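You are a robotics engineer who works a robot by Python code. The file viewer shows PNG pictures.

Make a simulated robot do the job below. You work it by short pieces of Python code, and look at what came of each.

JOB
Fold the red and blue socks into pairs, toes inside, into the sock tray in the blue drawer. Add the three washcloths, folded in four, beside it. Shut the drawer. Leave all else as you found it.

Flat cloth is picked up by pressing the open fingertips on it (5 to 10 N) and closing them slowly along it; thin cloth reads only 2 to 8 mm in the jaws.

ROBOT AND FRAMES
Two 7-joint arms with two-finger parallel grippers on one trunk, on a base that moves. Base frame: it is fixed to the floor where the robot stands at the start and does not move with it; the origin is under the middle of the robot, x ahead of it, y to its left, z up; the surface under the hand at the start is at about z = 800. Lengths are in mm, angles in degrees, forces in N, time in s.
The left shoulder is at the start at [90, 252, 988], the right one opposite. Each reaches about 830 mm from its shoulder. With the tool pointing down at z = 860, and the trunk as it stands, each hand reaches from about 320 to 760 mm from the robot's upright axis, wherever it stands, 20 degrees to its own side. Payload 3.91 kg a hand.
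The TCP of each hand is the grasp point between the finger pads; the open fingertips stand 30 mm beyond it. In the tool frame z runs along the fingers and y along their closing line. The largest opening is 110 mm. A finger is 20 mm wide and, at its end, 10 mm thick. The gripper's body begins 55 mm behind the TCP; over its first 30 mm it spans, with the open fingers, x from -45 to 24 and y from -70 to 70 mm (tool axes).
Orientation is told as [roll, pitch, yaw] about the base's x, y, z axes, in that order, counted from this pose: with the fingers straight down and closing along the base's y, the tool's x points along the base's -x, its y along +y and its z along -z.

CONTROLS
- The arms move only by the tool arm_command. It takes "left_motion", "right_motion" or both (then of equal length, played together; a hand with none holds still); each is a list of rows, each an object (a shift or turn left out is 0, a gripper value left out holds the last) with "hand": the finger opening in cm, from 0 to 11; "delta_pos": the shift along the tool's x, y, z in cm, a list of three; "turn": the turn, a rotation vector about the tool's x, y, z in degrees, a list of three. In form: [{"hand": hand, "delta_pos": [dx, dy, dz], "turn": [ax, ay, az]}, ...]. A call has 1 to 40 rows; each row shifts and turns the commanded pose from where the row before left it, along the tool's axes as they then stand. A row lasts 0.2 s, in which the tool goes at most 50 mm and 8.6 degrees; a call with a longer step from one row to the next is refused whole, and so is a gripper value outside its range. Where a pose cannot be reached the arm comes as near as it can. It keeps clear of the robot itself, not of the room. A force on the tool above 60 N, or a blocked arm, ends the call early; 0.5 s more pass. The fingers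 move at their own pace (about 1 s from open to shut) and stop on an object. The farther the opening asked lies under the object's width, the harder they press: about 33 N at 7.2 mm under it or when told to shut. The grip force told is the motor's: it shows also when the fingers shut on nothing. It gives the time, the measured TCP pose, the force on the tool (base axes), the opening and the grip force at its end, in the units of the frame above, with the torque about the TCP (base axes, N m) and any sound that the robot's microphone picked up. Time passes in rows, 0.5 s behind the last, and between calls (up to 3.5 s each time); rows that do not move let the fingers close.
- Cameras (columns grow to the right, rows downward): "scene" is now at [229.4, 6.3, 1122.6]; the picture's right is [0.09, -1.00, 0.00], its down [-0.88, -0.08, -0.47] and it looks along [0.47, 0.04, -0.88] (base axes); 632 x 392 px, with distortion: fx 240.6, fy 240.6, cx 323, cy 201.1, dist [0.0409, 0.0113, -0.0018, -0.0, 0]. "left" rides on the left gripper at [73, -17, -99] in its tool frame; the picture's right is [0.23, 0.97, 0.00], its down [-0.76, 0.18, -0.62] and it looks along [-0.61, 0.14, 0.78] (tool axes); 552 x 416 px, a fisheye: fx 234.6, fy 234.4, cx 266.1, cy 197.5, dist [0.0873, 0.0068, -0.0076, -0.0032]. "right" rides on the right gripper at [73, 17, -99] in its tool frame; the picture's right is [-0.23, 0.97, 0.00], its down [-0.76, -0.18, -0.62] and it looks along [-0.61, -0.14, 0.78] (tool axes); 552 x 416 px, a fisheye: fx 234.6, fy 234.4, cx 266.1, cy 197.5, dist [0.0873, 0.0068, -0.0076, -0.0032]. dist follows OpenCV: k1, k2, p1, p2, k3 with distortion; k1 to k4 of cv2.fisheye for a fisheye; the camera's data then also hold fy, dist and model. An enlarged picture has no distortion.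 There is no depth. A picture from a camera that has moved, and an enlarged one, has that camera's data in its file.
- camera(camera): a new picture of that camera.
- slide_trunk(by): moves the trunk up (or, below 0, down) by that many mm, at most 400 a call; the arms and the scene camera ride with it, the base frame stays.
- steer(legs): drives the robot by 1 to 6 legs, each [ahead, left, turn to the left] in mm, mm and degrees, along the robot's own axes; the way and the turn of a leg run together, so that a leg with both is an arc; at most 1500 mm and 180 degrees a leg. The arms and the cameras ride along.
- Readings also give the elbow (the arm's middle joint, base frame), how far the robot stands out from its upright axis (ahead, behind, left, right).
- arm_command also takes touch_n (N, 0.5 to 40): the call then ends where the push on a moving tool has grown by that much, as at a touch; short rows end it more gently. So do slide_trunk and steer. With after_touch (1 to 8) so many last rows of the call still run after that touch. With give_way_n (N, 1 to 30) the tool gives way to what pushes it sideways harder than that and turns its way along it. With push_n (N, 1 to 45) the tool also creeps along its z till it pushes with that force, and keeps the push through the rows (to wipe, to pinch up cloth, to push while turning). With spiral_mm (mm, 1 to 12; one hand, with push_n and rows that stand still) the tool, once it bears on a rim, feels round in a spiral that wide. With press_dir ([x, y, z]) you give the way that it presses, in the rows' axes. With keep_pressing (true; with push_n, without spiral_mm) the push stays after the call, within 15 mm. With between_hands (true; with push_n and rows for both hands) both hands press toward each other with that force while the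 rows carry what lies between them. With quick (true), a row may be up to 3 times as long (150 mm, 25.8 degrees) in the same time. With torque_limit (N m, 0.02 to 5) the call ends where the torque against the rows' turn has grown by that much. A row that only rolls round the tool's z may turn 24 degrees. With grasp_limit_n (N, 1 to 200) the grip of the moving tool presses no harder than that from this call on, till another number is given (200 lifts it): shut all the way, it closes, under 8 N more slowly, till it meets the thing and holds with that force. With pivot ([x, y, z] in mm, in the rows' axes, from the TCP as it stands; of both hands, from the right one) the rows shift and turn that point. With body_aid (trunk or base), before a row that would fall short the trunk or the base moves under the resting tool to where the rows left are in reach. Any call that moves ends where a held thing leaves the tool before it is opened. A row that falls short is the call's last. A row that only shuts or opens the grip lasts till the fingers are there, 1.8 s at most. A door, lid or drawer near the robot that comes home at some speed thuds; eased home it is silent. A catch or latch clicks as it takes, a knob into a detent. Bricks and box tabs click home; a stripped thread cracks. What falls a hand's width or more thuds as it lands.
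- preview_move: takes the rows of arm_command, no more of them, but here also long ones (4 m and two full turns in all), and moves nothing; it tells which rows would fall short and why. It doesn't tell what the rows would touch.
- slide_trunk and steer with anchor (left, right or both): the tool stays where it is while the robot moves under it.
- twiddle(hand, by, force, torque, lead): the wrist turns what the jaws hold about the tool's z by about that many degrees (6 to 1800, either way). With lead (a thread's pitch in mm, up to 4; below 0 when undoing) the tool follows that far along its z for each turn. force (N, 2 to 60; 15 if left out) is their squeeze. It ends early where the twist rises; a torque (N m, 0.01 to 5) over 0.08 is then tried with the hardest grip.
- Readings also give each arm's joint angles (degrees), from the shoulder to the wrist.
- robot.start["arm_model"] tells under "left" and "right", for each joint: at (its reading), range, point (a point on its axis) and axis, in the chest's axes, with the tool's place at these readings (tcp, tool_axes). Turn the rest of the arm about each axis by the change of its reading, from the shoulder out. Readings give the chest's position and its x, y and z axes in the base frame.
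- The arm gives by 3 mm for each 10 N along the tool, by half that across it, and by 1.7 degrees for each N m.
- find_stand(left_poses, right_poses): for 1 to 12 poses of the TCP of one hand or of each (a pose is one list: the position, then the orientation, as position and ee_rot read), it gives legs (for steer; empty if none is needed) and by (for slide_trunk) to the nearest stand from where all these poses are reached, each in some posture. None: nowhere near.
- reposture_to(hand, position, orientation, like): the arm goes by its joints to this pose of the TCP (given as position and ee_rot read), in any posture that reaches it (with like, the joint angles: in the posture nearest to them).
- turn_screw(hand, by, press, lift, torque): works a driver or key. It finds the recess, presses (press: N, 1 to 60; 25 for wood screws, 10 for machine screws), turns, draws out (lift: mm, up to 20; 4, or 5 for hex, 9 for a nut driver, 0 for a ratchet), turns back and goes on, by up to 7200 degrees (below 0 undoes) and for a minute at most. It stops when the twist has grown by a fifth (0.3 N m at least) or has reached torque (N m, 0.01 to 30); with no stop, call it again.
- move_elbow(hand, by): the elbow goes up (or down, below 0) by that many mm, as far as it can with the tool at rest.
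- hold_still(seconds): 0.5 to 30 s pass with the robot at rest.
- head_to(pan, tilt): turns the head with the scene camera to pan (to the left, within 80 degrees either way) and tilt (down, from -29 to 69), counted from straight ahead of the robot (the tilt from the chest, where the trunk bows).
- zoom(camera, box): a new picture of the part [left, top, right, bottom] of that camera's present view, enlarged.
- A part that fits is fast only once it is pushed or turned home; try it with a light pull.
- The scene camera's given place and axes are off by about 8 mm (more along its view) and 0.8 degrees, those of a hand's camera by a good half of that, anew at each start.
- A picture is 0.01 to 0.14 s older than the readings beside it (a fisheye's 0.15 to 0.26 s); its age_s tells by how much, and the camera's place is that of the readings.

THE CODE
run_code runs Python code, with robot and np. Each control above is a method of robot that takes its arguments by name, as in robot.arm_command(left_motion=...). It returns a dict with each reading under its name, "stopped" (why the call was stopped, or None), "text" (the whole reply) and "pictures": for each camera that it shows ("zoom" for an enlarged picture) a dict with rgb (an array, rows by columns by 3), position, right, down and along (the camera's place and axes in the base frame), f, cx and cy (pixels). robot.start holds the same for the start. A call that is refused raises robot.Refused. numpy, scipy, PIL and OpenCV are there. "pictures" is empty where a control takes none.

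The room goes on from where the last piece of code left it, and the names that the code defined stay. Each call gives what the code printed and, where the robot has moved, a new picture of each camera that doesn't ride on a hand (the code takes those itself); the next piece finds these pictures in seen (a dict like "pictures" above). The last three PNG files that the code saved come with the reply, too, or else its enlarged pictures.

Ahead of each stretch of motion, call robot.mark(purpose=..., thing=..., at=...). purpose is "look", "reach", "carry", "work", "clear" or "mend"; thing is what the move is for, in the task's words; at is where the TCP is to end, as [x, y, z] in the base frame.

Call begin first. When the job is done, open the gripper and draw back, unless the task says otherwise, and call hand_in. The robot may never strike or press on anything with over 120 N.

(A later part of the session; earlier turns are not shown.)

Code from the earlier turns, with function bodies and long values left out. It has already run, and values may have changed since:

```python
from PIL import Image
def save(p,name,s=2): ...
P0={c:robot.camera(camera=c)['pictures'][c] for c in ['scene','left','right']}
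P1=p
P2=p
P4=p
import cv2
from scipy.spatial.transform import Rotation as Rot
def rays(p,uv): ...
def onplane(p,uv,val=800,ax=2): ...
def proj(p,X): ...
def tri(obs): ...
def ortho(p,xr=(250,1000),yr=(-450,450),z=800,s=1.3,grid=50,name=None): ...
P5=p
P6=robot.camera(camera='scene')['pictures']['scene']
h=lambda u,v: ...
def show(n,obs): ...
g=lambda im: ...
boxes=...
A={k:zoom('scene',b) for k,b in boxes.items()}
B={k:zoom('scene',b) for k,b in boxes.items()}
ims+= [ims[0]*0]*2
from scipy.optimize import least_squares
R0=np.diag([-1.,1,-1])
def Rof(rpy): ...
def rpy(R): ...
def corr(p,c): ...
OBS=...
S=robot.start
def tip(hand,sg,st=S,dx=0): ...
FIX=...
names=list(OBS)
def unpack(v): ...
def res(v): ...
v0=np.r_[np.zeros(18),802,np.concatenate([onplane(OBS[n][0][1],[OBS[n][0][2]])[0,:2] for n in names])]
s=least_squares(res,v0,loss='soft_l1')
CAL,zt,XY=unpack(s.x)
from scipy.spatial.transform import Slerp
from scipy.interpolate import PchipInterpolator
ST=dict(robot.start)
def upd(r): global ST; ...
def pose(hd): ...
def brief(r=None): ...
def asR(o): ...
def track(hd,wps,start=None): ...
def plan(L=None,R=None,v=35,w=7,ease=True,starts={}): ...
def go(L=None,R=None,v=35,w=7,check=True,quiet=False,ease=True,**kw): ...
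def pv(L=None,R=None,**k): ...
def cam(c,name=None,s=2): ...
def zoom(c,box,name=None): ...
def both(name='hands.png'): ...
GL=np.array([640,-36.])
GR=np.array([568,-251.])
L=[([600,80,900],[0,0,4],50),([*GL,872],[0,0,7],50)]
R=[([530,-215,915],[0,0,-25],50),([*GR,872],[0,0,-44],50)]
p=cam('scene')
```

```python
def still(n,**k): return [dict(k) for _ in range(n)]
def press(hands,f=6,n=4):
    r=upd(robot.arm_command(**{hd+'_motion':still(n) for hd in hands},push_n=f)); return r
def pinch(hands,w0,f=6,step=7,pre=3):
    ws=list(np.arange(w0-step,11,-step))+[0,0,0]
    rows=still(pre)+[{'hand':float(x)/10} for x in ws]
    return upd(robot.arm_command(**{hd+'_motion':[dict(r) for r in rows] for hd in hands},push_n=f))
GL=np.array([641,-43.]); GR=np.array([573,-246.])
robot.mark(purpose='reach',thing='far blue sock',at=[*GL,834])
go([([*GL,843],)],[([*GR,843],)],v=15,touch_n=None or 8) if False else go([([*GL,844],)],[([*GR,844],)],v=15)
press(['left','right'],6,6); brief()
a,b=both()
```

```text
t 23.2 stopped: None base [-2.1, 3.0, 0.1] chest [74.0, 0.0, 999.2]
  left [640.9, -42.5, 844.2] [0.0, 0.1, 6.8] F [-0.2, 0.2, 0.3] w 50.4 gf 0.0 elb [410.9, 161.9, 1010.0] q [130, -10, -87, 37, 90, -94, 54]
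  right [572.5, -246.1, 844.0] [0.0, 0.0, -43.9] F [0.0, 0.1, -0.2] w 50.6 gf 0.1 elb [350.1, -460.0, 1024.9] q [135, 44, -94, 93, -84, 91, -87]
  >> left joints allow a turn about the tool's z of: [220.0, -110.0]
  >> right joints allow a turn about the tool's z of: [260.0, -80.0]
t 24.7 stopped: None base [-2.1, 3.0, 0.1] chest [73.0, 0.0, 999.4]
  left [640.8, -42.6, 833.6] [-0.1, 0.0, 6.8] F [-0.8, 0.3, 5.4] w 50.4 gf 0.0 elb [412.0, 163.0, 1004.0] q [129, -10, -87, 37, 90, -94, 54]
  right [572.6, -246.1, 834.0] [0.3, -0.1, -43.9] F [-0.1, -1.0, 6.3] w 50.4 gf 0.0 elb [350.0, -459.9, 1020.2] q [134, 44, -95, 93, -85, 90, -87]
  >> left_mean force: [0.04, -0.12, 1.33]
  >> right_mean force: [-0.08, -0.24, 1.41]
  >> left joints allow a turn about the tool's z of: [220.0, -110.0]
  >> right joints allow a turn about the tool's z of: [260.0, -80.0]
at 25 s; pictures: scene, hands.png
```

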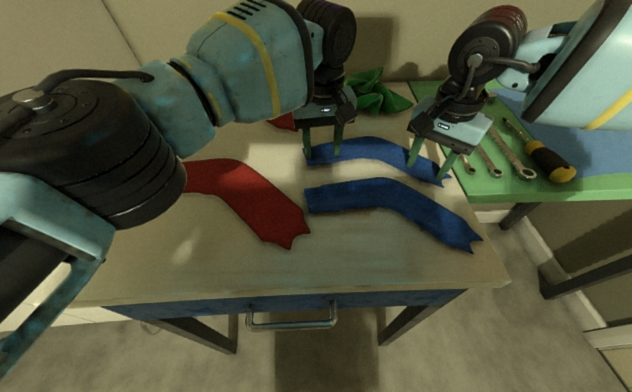

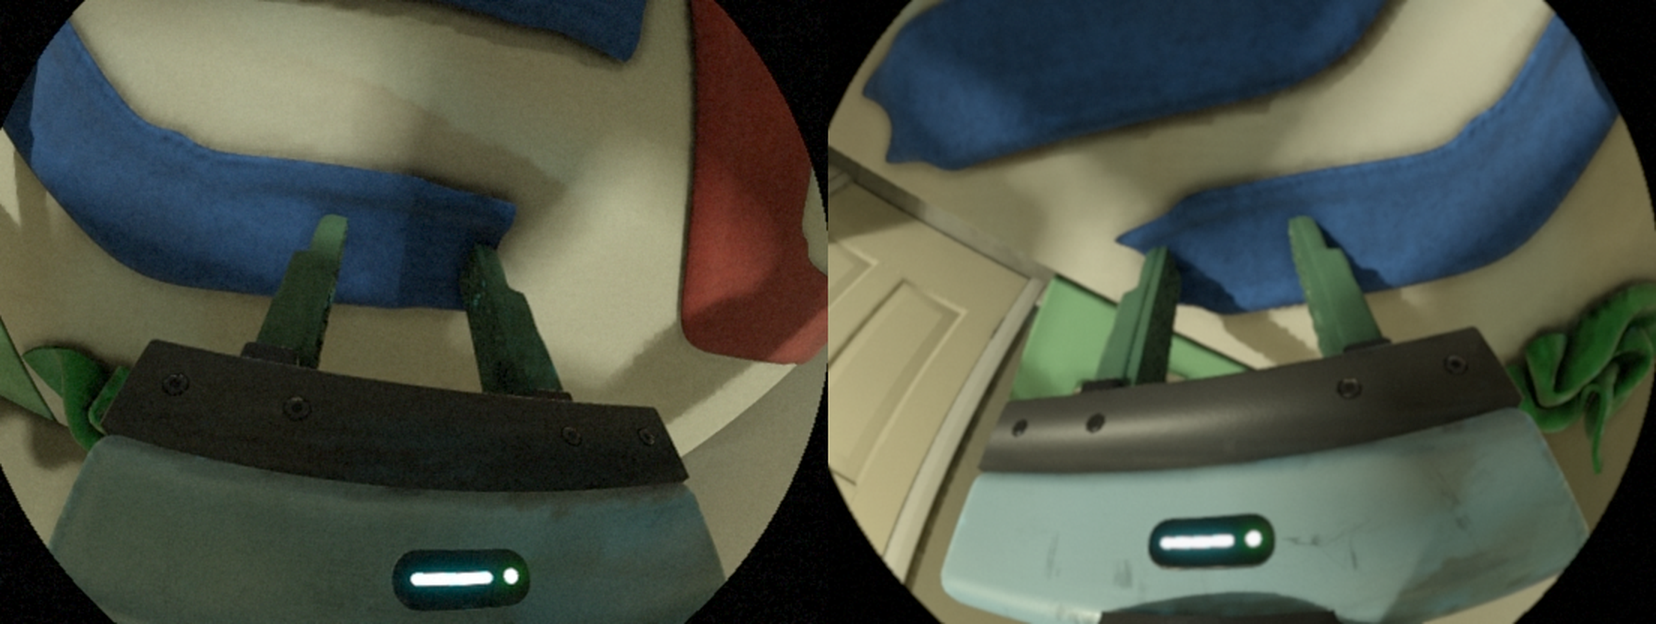

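```python
robot.mark(purpose='work',thing='far blue sock',at=[*GL,834])
pinch(['left','right'],50,f=6,pre=1); brief()
a,b=both()
zoom('scene',[280,110,500,250],'z1.png')
```

```text
t 32.2 stopped: None base [-2.1, 3.0, 0.1] chest [73.2, 0.1, 999.2]
  left [640.4, -43.9, 833.5] [-0.2, 0.0, 6.9] F [-1.0, -2.8, 5.9] w 5.3 gf 4.7 elb [412.0, 161.8, 1003.9] q [129, -10, -87, 37, 90, -94, 54]
  right [573.3, -245.1, 834.3] [0.3, 0.1, -44.2] F [0.6, 3.3, 6.0] w 4.2 gf 7.2 elb [350.1, -459.0, 1019.0] q [134, 44, -94, 93, -84, 90, -87]
  >> left_mean force: [-0.92, -2.21, 6.03]
  >> right_mean force: [0.65, 2.47, 5.99]
  >> left joints allow a turn about the tool's z of: [220.0, -110.0]
  >> right joints allow a turn about the tool's z of: [260.0, -80.0]
at 32 s; pictures: scene, hands.png, z1.png
```

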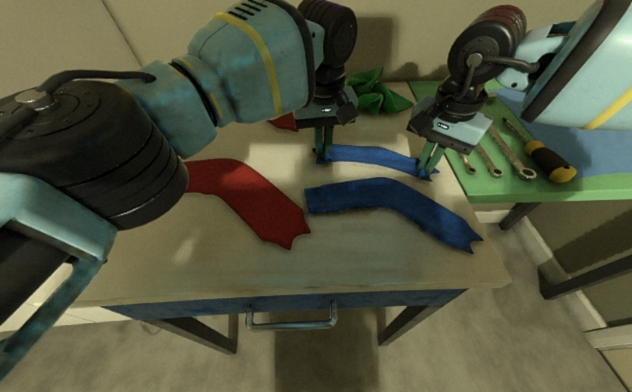

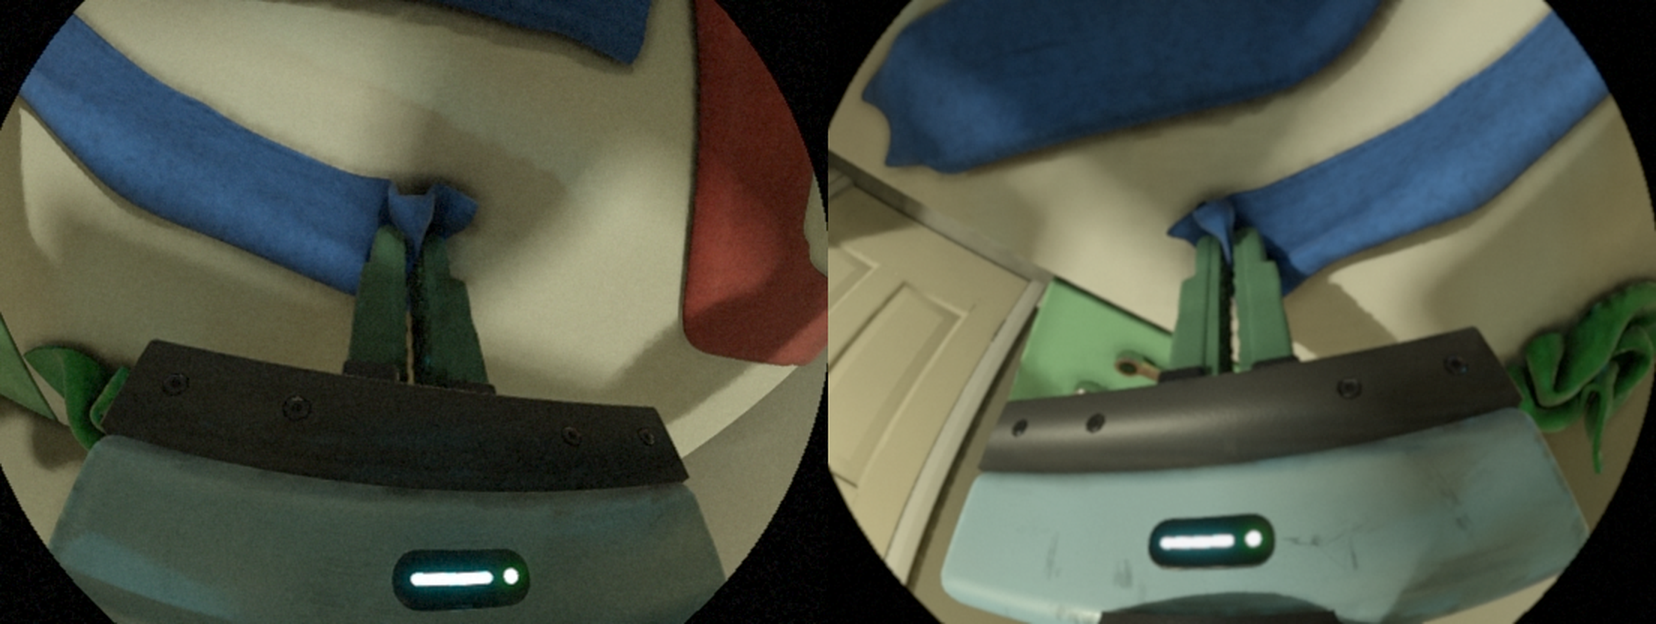

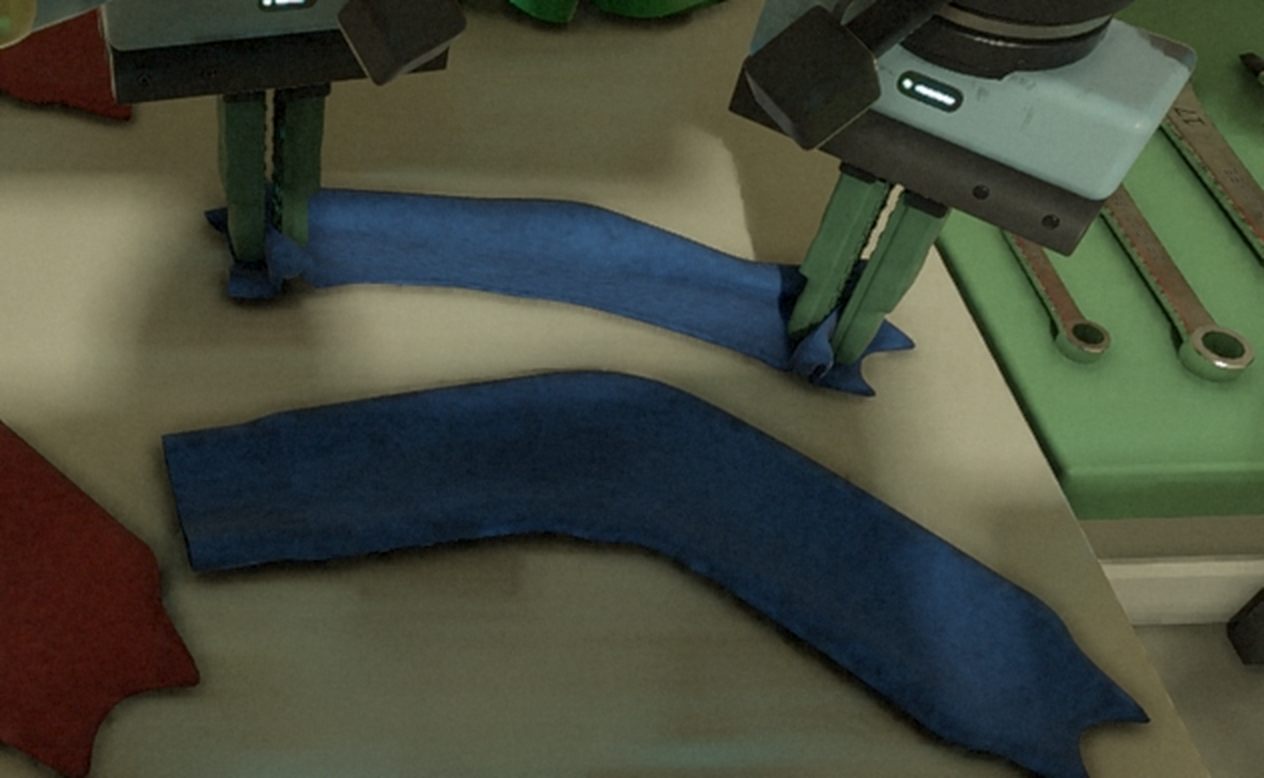

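```python
TL=np.array([518.6,-41]); TR=np.array([438,-238.5]); yl,yr=3.3,-47.7
ty=lambda yaw:np.array([-np.sin(np.radians(yaw)),np.cos(np.radians(yaw))])
CL=TL-22*ty(yl); CR=TR+22*ty(yr)
robot.mark(purpose='carry',thing='far blue sock',at=[*CL,865])
L=[([636,-50,870],[0,0,6],0),([585,-55,885],[0,0,5],0),([CL[0]+22,CL[1]+4,866],[0,0,yl],0)]
R=[([572,-238,870],[0,0,-45],0),([520,-232,885],[0,0,-46],0),([CR[0]+20,CR[1]-4,866],[0,0,yr],0)]
go(L,R,v=20)
a,b=both()
zoom('scene',[280,130,500,270],'z1.png');
```

```text
t 34.4 stopped: None base [-2.0, 3.0, 0.1] chest [74.1, 0.0, 1000.3]
  left [542.9, -58.1, 863.2] [0.0, 0.0, 3.7] F [0.2, -0.2, 0.2] w 4.8 gf 3.9 elb [421.8, 223.0, 1013.8] q [130, 0, -84, 72, 92, -97, 76]
  right [473.6, -229.1, 862.0] [-0.3, -0.1, -47.5] F [0.1, -0.1, -0.1] w 4.2 gf 6.1 elb [317.0, -493.1, 1032.0] q [138, 51, -92, 116, -81, 93, -68]
  >> left joints allow a turn about the tool's z of: [240.0, -100.0]
  >> right joints allow a turn about the tool's z of: [240.0, -100.0]
at 35 s; pictures: scene, hands.png, z1.png
```

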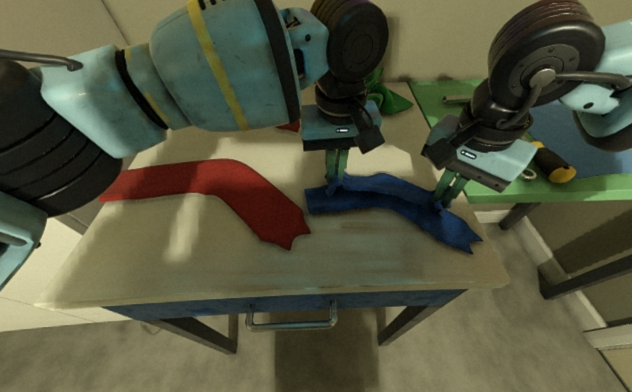

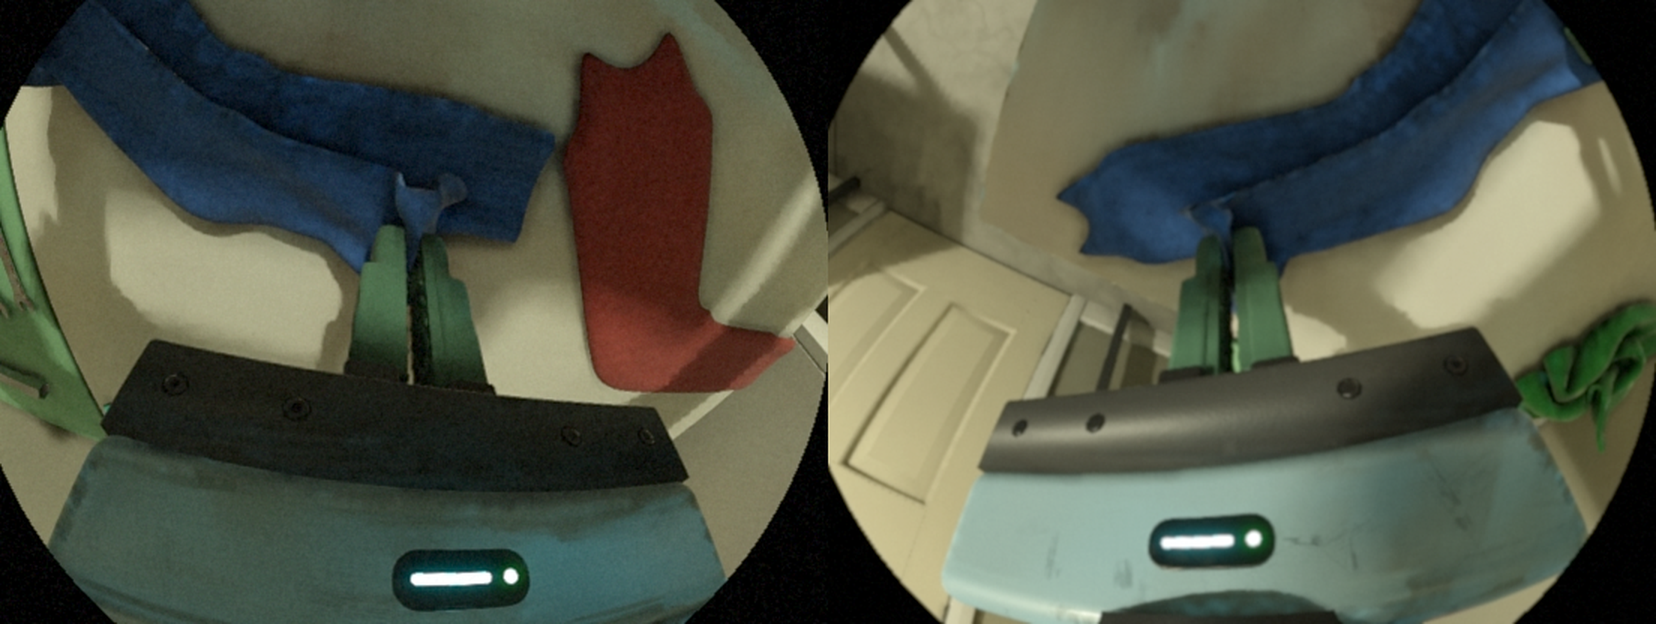

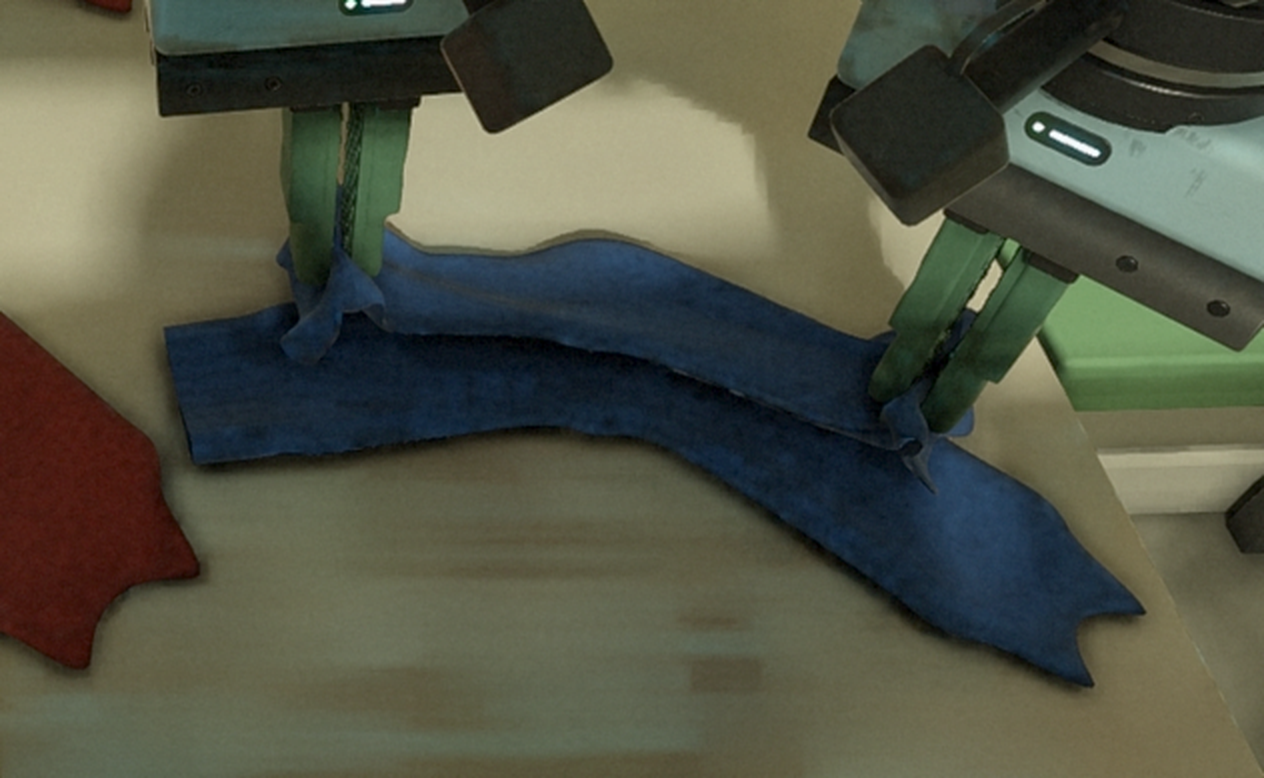

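```python
robot.mark(purpose='carry',thing='far blue sock',at=[*CL,838])
go([([CL[0]+3,CL[1],852],),([*CL,839],)],[([CR[0]+3,CR[1],852],),([*CR,839],)],v=10)
zoom('scene',[280,130,500,270],'z1.png');
def open_out(spec,w1,n=5,dz=0):
    # spec: hand -> sign of tool y toward which the hand moves while opening
    m={}
    for hd,sg in spec.items():
        w0=ST[hd+'_grip_width']; ws=np.linspace(max(w0,5),w1,n+1)
        m[hd+'_motion']=[{'hand':float(ws[i+1])/10,'delta_pos':[0,float(sg*(ws[i+1]-ws[i])/20),-dz/10/n]} for i in range(n)]
    return upd(robot.arm_command(**m))
```

```text
t 36.1 stopped: None base [-2.1, 3.0, 0.1] chest [74.2, 0.2, 998.8]
  left [519.1, -63.3, 839.4] [0.1, 0.1, 3.7] F [-0.3, 0.0, 0.7] w 5.1 gf 3.6 elb [423.0, 229.1, 1004.0] q [129, 1, -86, 78, 92, -95, 81]
  right [454.8, -223.3, 839.6] [-0.4, 0.0, -47.5] F [0.1, 0.0, 0.2] w 4.2 gf 6.4 elb [315.1, -497.1, 1021.0] q [136, 52, -93, 121, -83, 91, -64]
  >> left joints allow a turn about the tool's z of: [250.0, -90.0]
  >> right joints allow a turn about the tool's z of: [240.0, -100.0]
at 36 s; pictures: scene, z1.png
```

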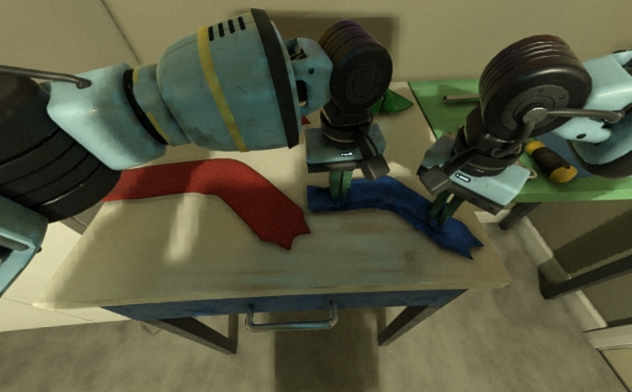

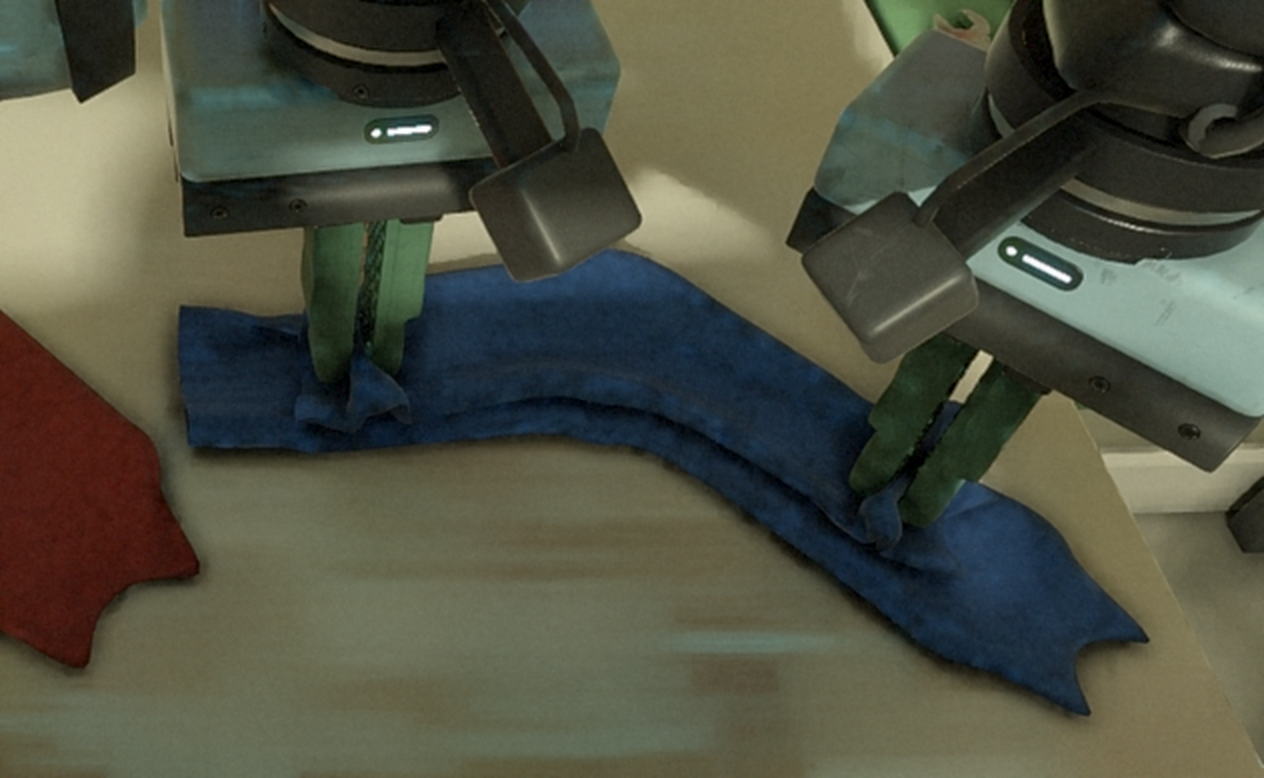

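```python
robot.mark(purpose='clear',thing='far blue sock',at=[*TL,865])
open_out({'left':1,'right':-1},50,n=5)
pl,_=pose('left'); pr,_=pose('right')
go([(pl+[0,4,30],)],[(pr+[-3,-3,30],)],v=15)
a,b=both()
zoom('scene',[280,130,500,270],'z1.png');
```

```text
t 38.6 stopped: None base [-2.1, 3.0, 0.1] chest [74.1, -0.2, 999.9]
  left [517.9, -36.7, 869.2] [0.0, 0.0, 3.2] F [0.0, 0.1, 0.0] w 49.7 gf 0.1 elb [423.0, 253.9, 1017.0] q [131, 6, -83, 82, 94, -98, 81]
  right [435.0, -242.2, 869.4] [-0.3, 0.0, -47.5] F [-0.2, 0.1, -0.2] w 49.9 gf 0.1 elb [293.1, -514.0, 1033.1] q [139, 57, -91, 124, -79, 94, -65]
  >> left joints allow a turn about the tool's z of: [250.0, -90.0]
  >> right joints allow a turn about the tool's z of: [240.0, -100.0]
at 39 s; pictures: scene, hands.png, z1.png
```

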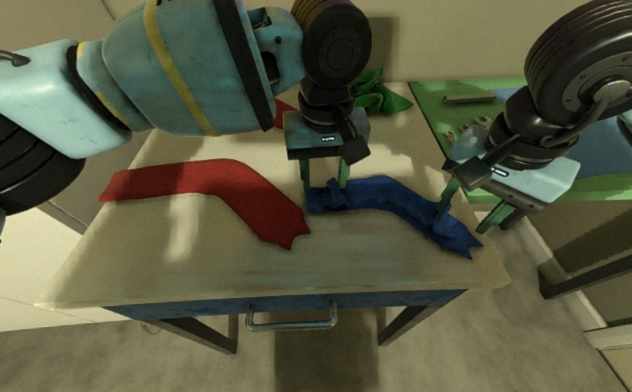

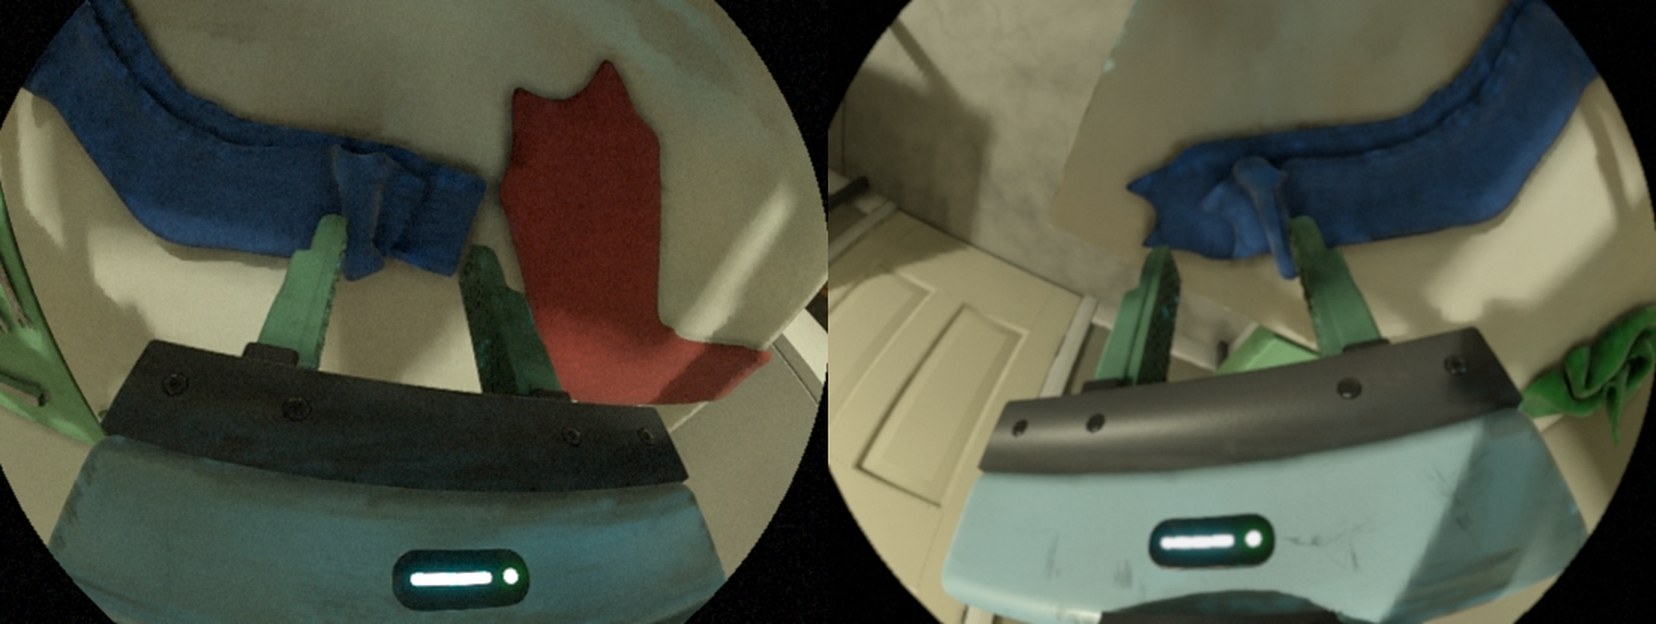

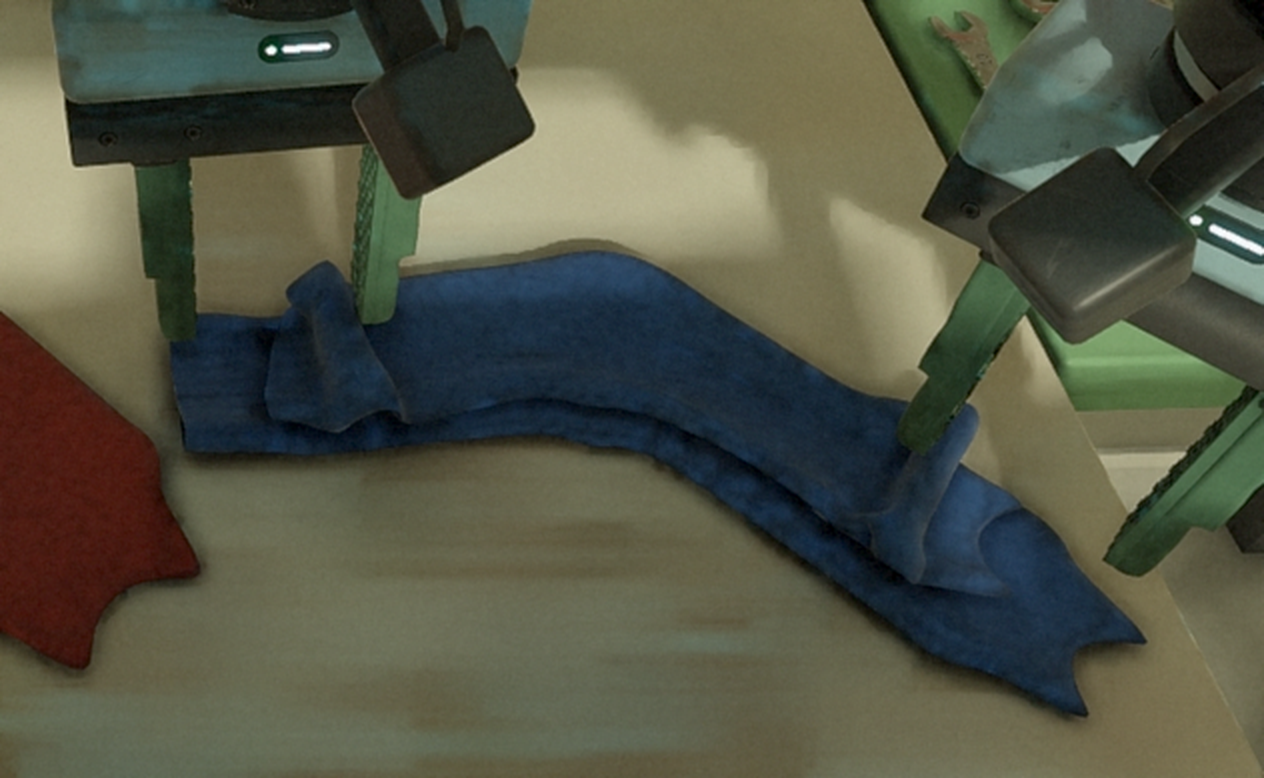

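```python
z=zoom('scene',[280,130,500,270]); ortho(z,xr=(350,640),yr=(-320,40),z=805,s=3.2,grid=20,name='o1.png');
zg=zoom('scene',[335,55,425,125],'z1.png')
```

```text
at 39 s; pictures: o1.png, z1.png
```

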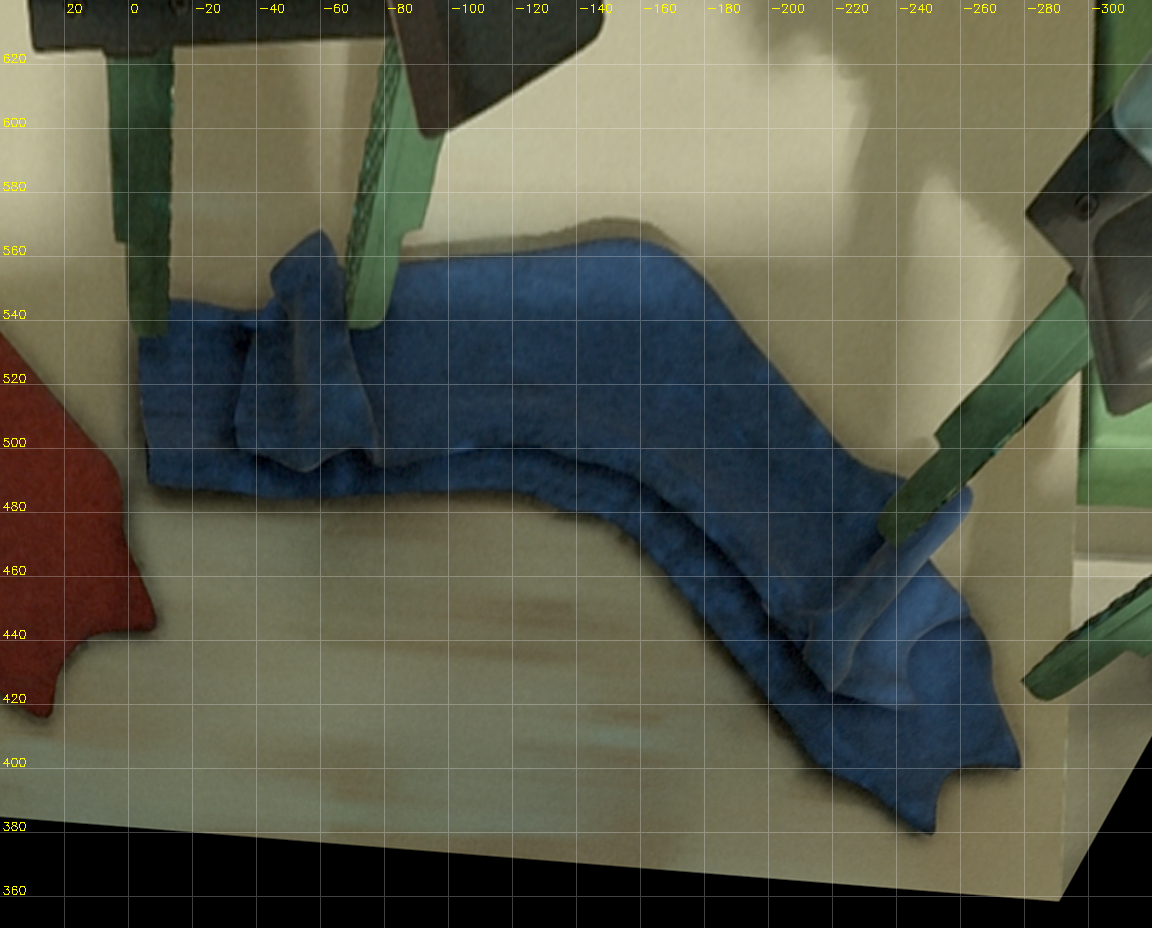

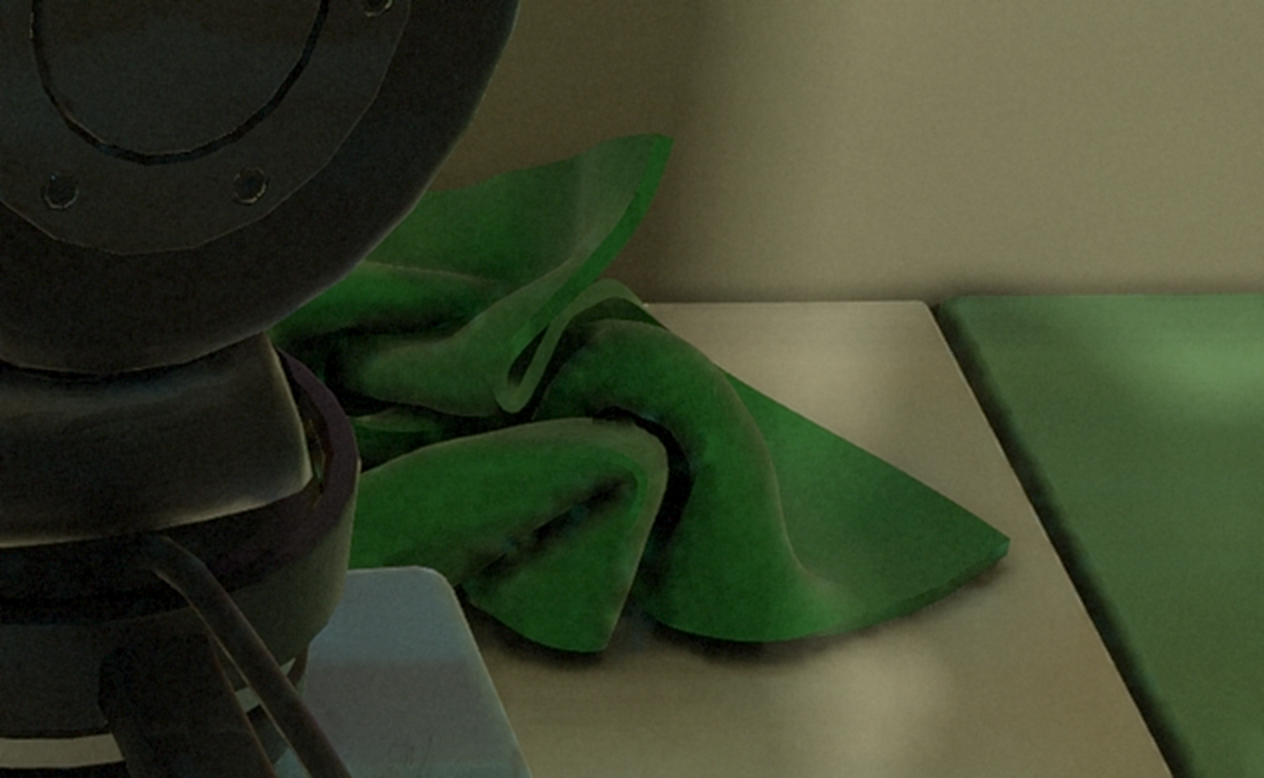

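```python
def pinch_fixed(spec,f=6,step=7,pre=4,end=5):
    # spec: hand -> sign along tool y of the finger that stays put (0: symmetric)
    m={}
    n=max(int(np.ceil((ST[hd+'_grip_width']-12)/step)) for hd in spec)
    for hd,sg in spec.items():
        w0=ST[hd+'_grip_width']; ws=list(np.linspace(w0,12,n+1))+[end]
        rows=still(pre)
        for i in range(len(ws)-1):
            rows.append({'hand':float(ws[i+1])/10 if i<len(ws)-2 else 0,'delta_pos':[0,float(sg*(ws[i]-ws[i+1])/20),0]})
        m[hd+'_motion']=rows+still(2,hand=0)
    return upd(robot.arm_command(**m,push_n=f))
C=np.array([430.5,-231.5])
robot.mark(purpose='reach',thing='toes of the blue socks',at=[*C,836])
go([([516,15,885],[0,0,3],36),([515,55,890],[0,0,3],32)],[([*C,862],[0,0,-51],62),([*C,841],[0,0,-51],62)],v=22)
robot.mark(purpose='work',thing='toes of the blue socks',at=[452,-213,836])
pinch_fixed({'right':1},f=7); brief()
cam('right','r.png')
zoom('scene',[280,150,500,290],'z1.png');
```

```text
t 40.3 stopped: None base [-2.1, 3.0, 0.1] chest [74.1, -0.3, 999.8]
  left [514.4, 55.1, 890.1] [-0.1, -0.1, 3.1] F [0.1, -0.1, 0.2] w 31.7 gf 0.1 elb [411.1, 340.0, 1023.1] q [132, 20, -81, 95, 96, -100, 79]
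  right [430.4, -230.6, 841.0] [-0.1, -0.3, -50.9] F [-0.2, -0.2, -0.1] w 61.8 gf 0.1 elb [300.1, -510.1, 1022.1] q [136, 56, -93, 126, -83, 91, -58]
  >> left joints allow a turn about the tool's z of: [250.0, -90.0]
  >> right joints allow a turn about the tool's z of: [230.0, -110.0]
t 43.4 stopped: None base [-2.1, 3.0, 0.1] chest [73.7, -0.1, 999.8]
  left [514.2, 55.5, 890.3] [0.0, -0.1, 3.2] F [-0.1, -0.2, 0.0] w 31.7 gf 0.0 elb [411.1, 340.0, 1023.1] q [132, 20, -81, 95, 96, -100, 79]
  right [452.3, -213.3, 835.2] [0.2, -0.1, -51.0] F [-1.0, -1.5, 7.1] w 6.6 gf 18.3 elb [320.0, -492.9, 1019.0] q [134, 51, -92, 122, -84, 90, -59]
  >> left_mean force: [0.0, -0.2, -0.02]
  >> right_mean force: [-1.15, -1.3, 6.92]
  >> right joints allow a turn about the tool's z of: [230.0, -110.0]
at 44 s; pictures: scene, r.png, z1.png
```

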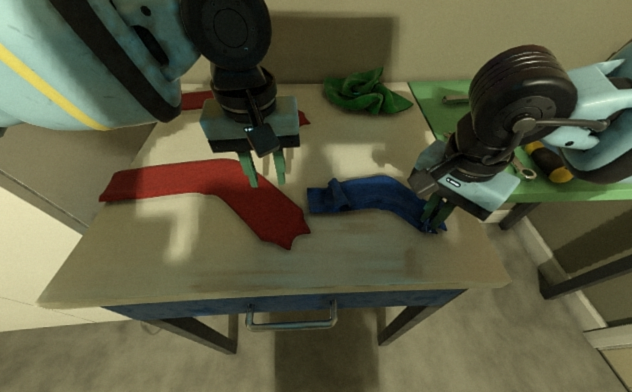

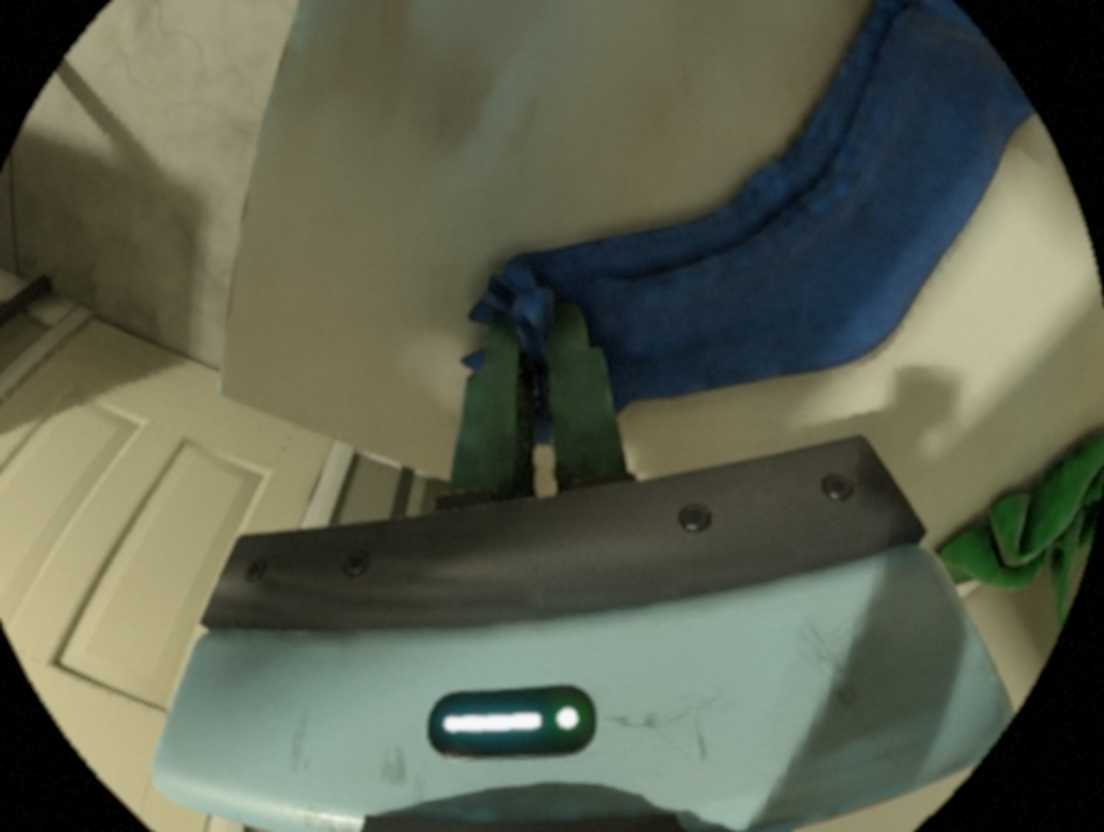

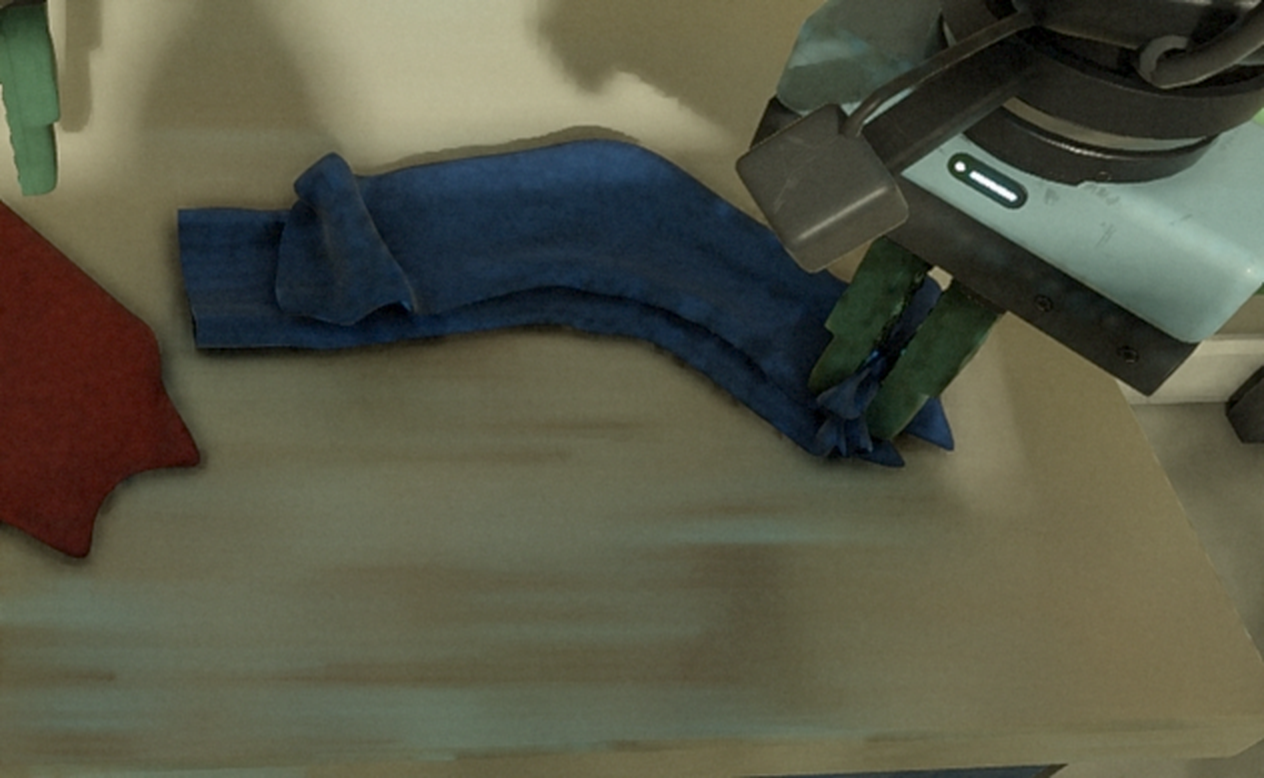

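```python
def Rt(yaw,lean=0,pitch=0):
    # lean>0: hand's body leans toward tool +y; pitch>0: fingers point forward (away from camera side)
    return Rof([0,0,yaw])@Rot.from_euler('y',-pitch,degrees=True).as_matrix()@Rot.from_euler('x',lean,degrees=True).as_matrix()
print(Rt(0,30)[:,2], Rt(0,0,30)[:,2])
def T(tp,R,gw=None): return (np.array(tp,float)-30*R[:,2],R,gw)
def tipp(hd): p,R=pose(hd); return p+30*R[:,2]
R_=[T([460,-207,832],Rt(-50,6)),T([484,-189,846],Rt(-47,16)),T([505,-171,836],Rt(-42,24)),T([514,-162,820],Rt(-40,27))]
pv(R=R_,v=15)
```

```text
[ 0.  -0.5 -0.9] [ 0.5  0.  -0.9]
10 rows: every row is in reach
at 44 s; pictures: scene
```

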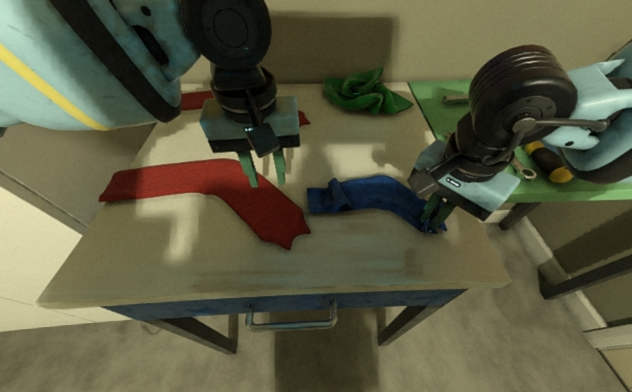

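```python
robot.mark(purpose='work',thing='toes of the blue socks',at=list(R_[-1][0]))
go(R=R_,v=15)
zoom('scene',[280,140,500,280],'z1.png'); cam('left','l.png');
```

```text
t 46.1 stopped: None base [-2.1, 3.0, 0.1] chest [74.3, -0.2, 999.9]
  left [514.7, 55.4, 890.0] [0.0, -0.1, 3.2] F [-0.1, 0.0, -0.2] w 31.7 gf 0.0 elb [411.1, 340.0, 1023.1] q [132, 20, -81, 95, 96, -100, 79]
  right [522.7, -151.9, 843.1] [-27.4, -0.1, -40.3] F [-0.1, -0.1, 0.6] w 6.6 gf 17.6 elb [403.1, -330.8, 1075.0] q [144, 18, -112, 84, -66, 103, -80]
  >> right joints allow a turn about the tool's z of: [260.0, -90.0]
at 47 s; pictures: scene, z1.png, l.png
```

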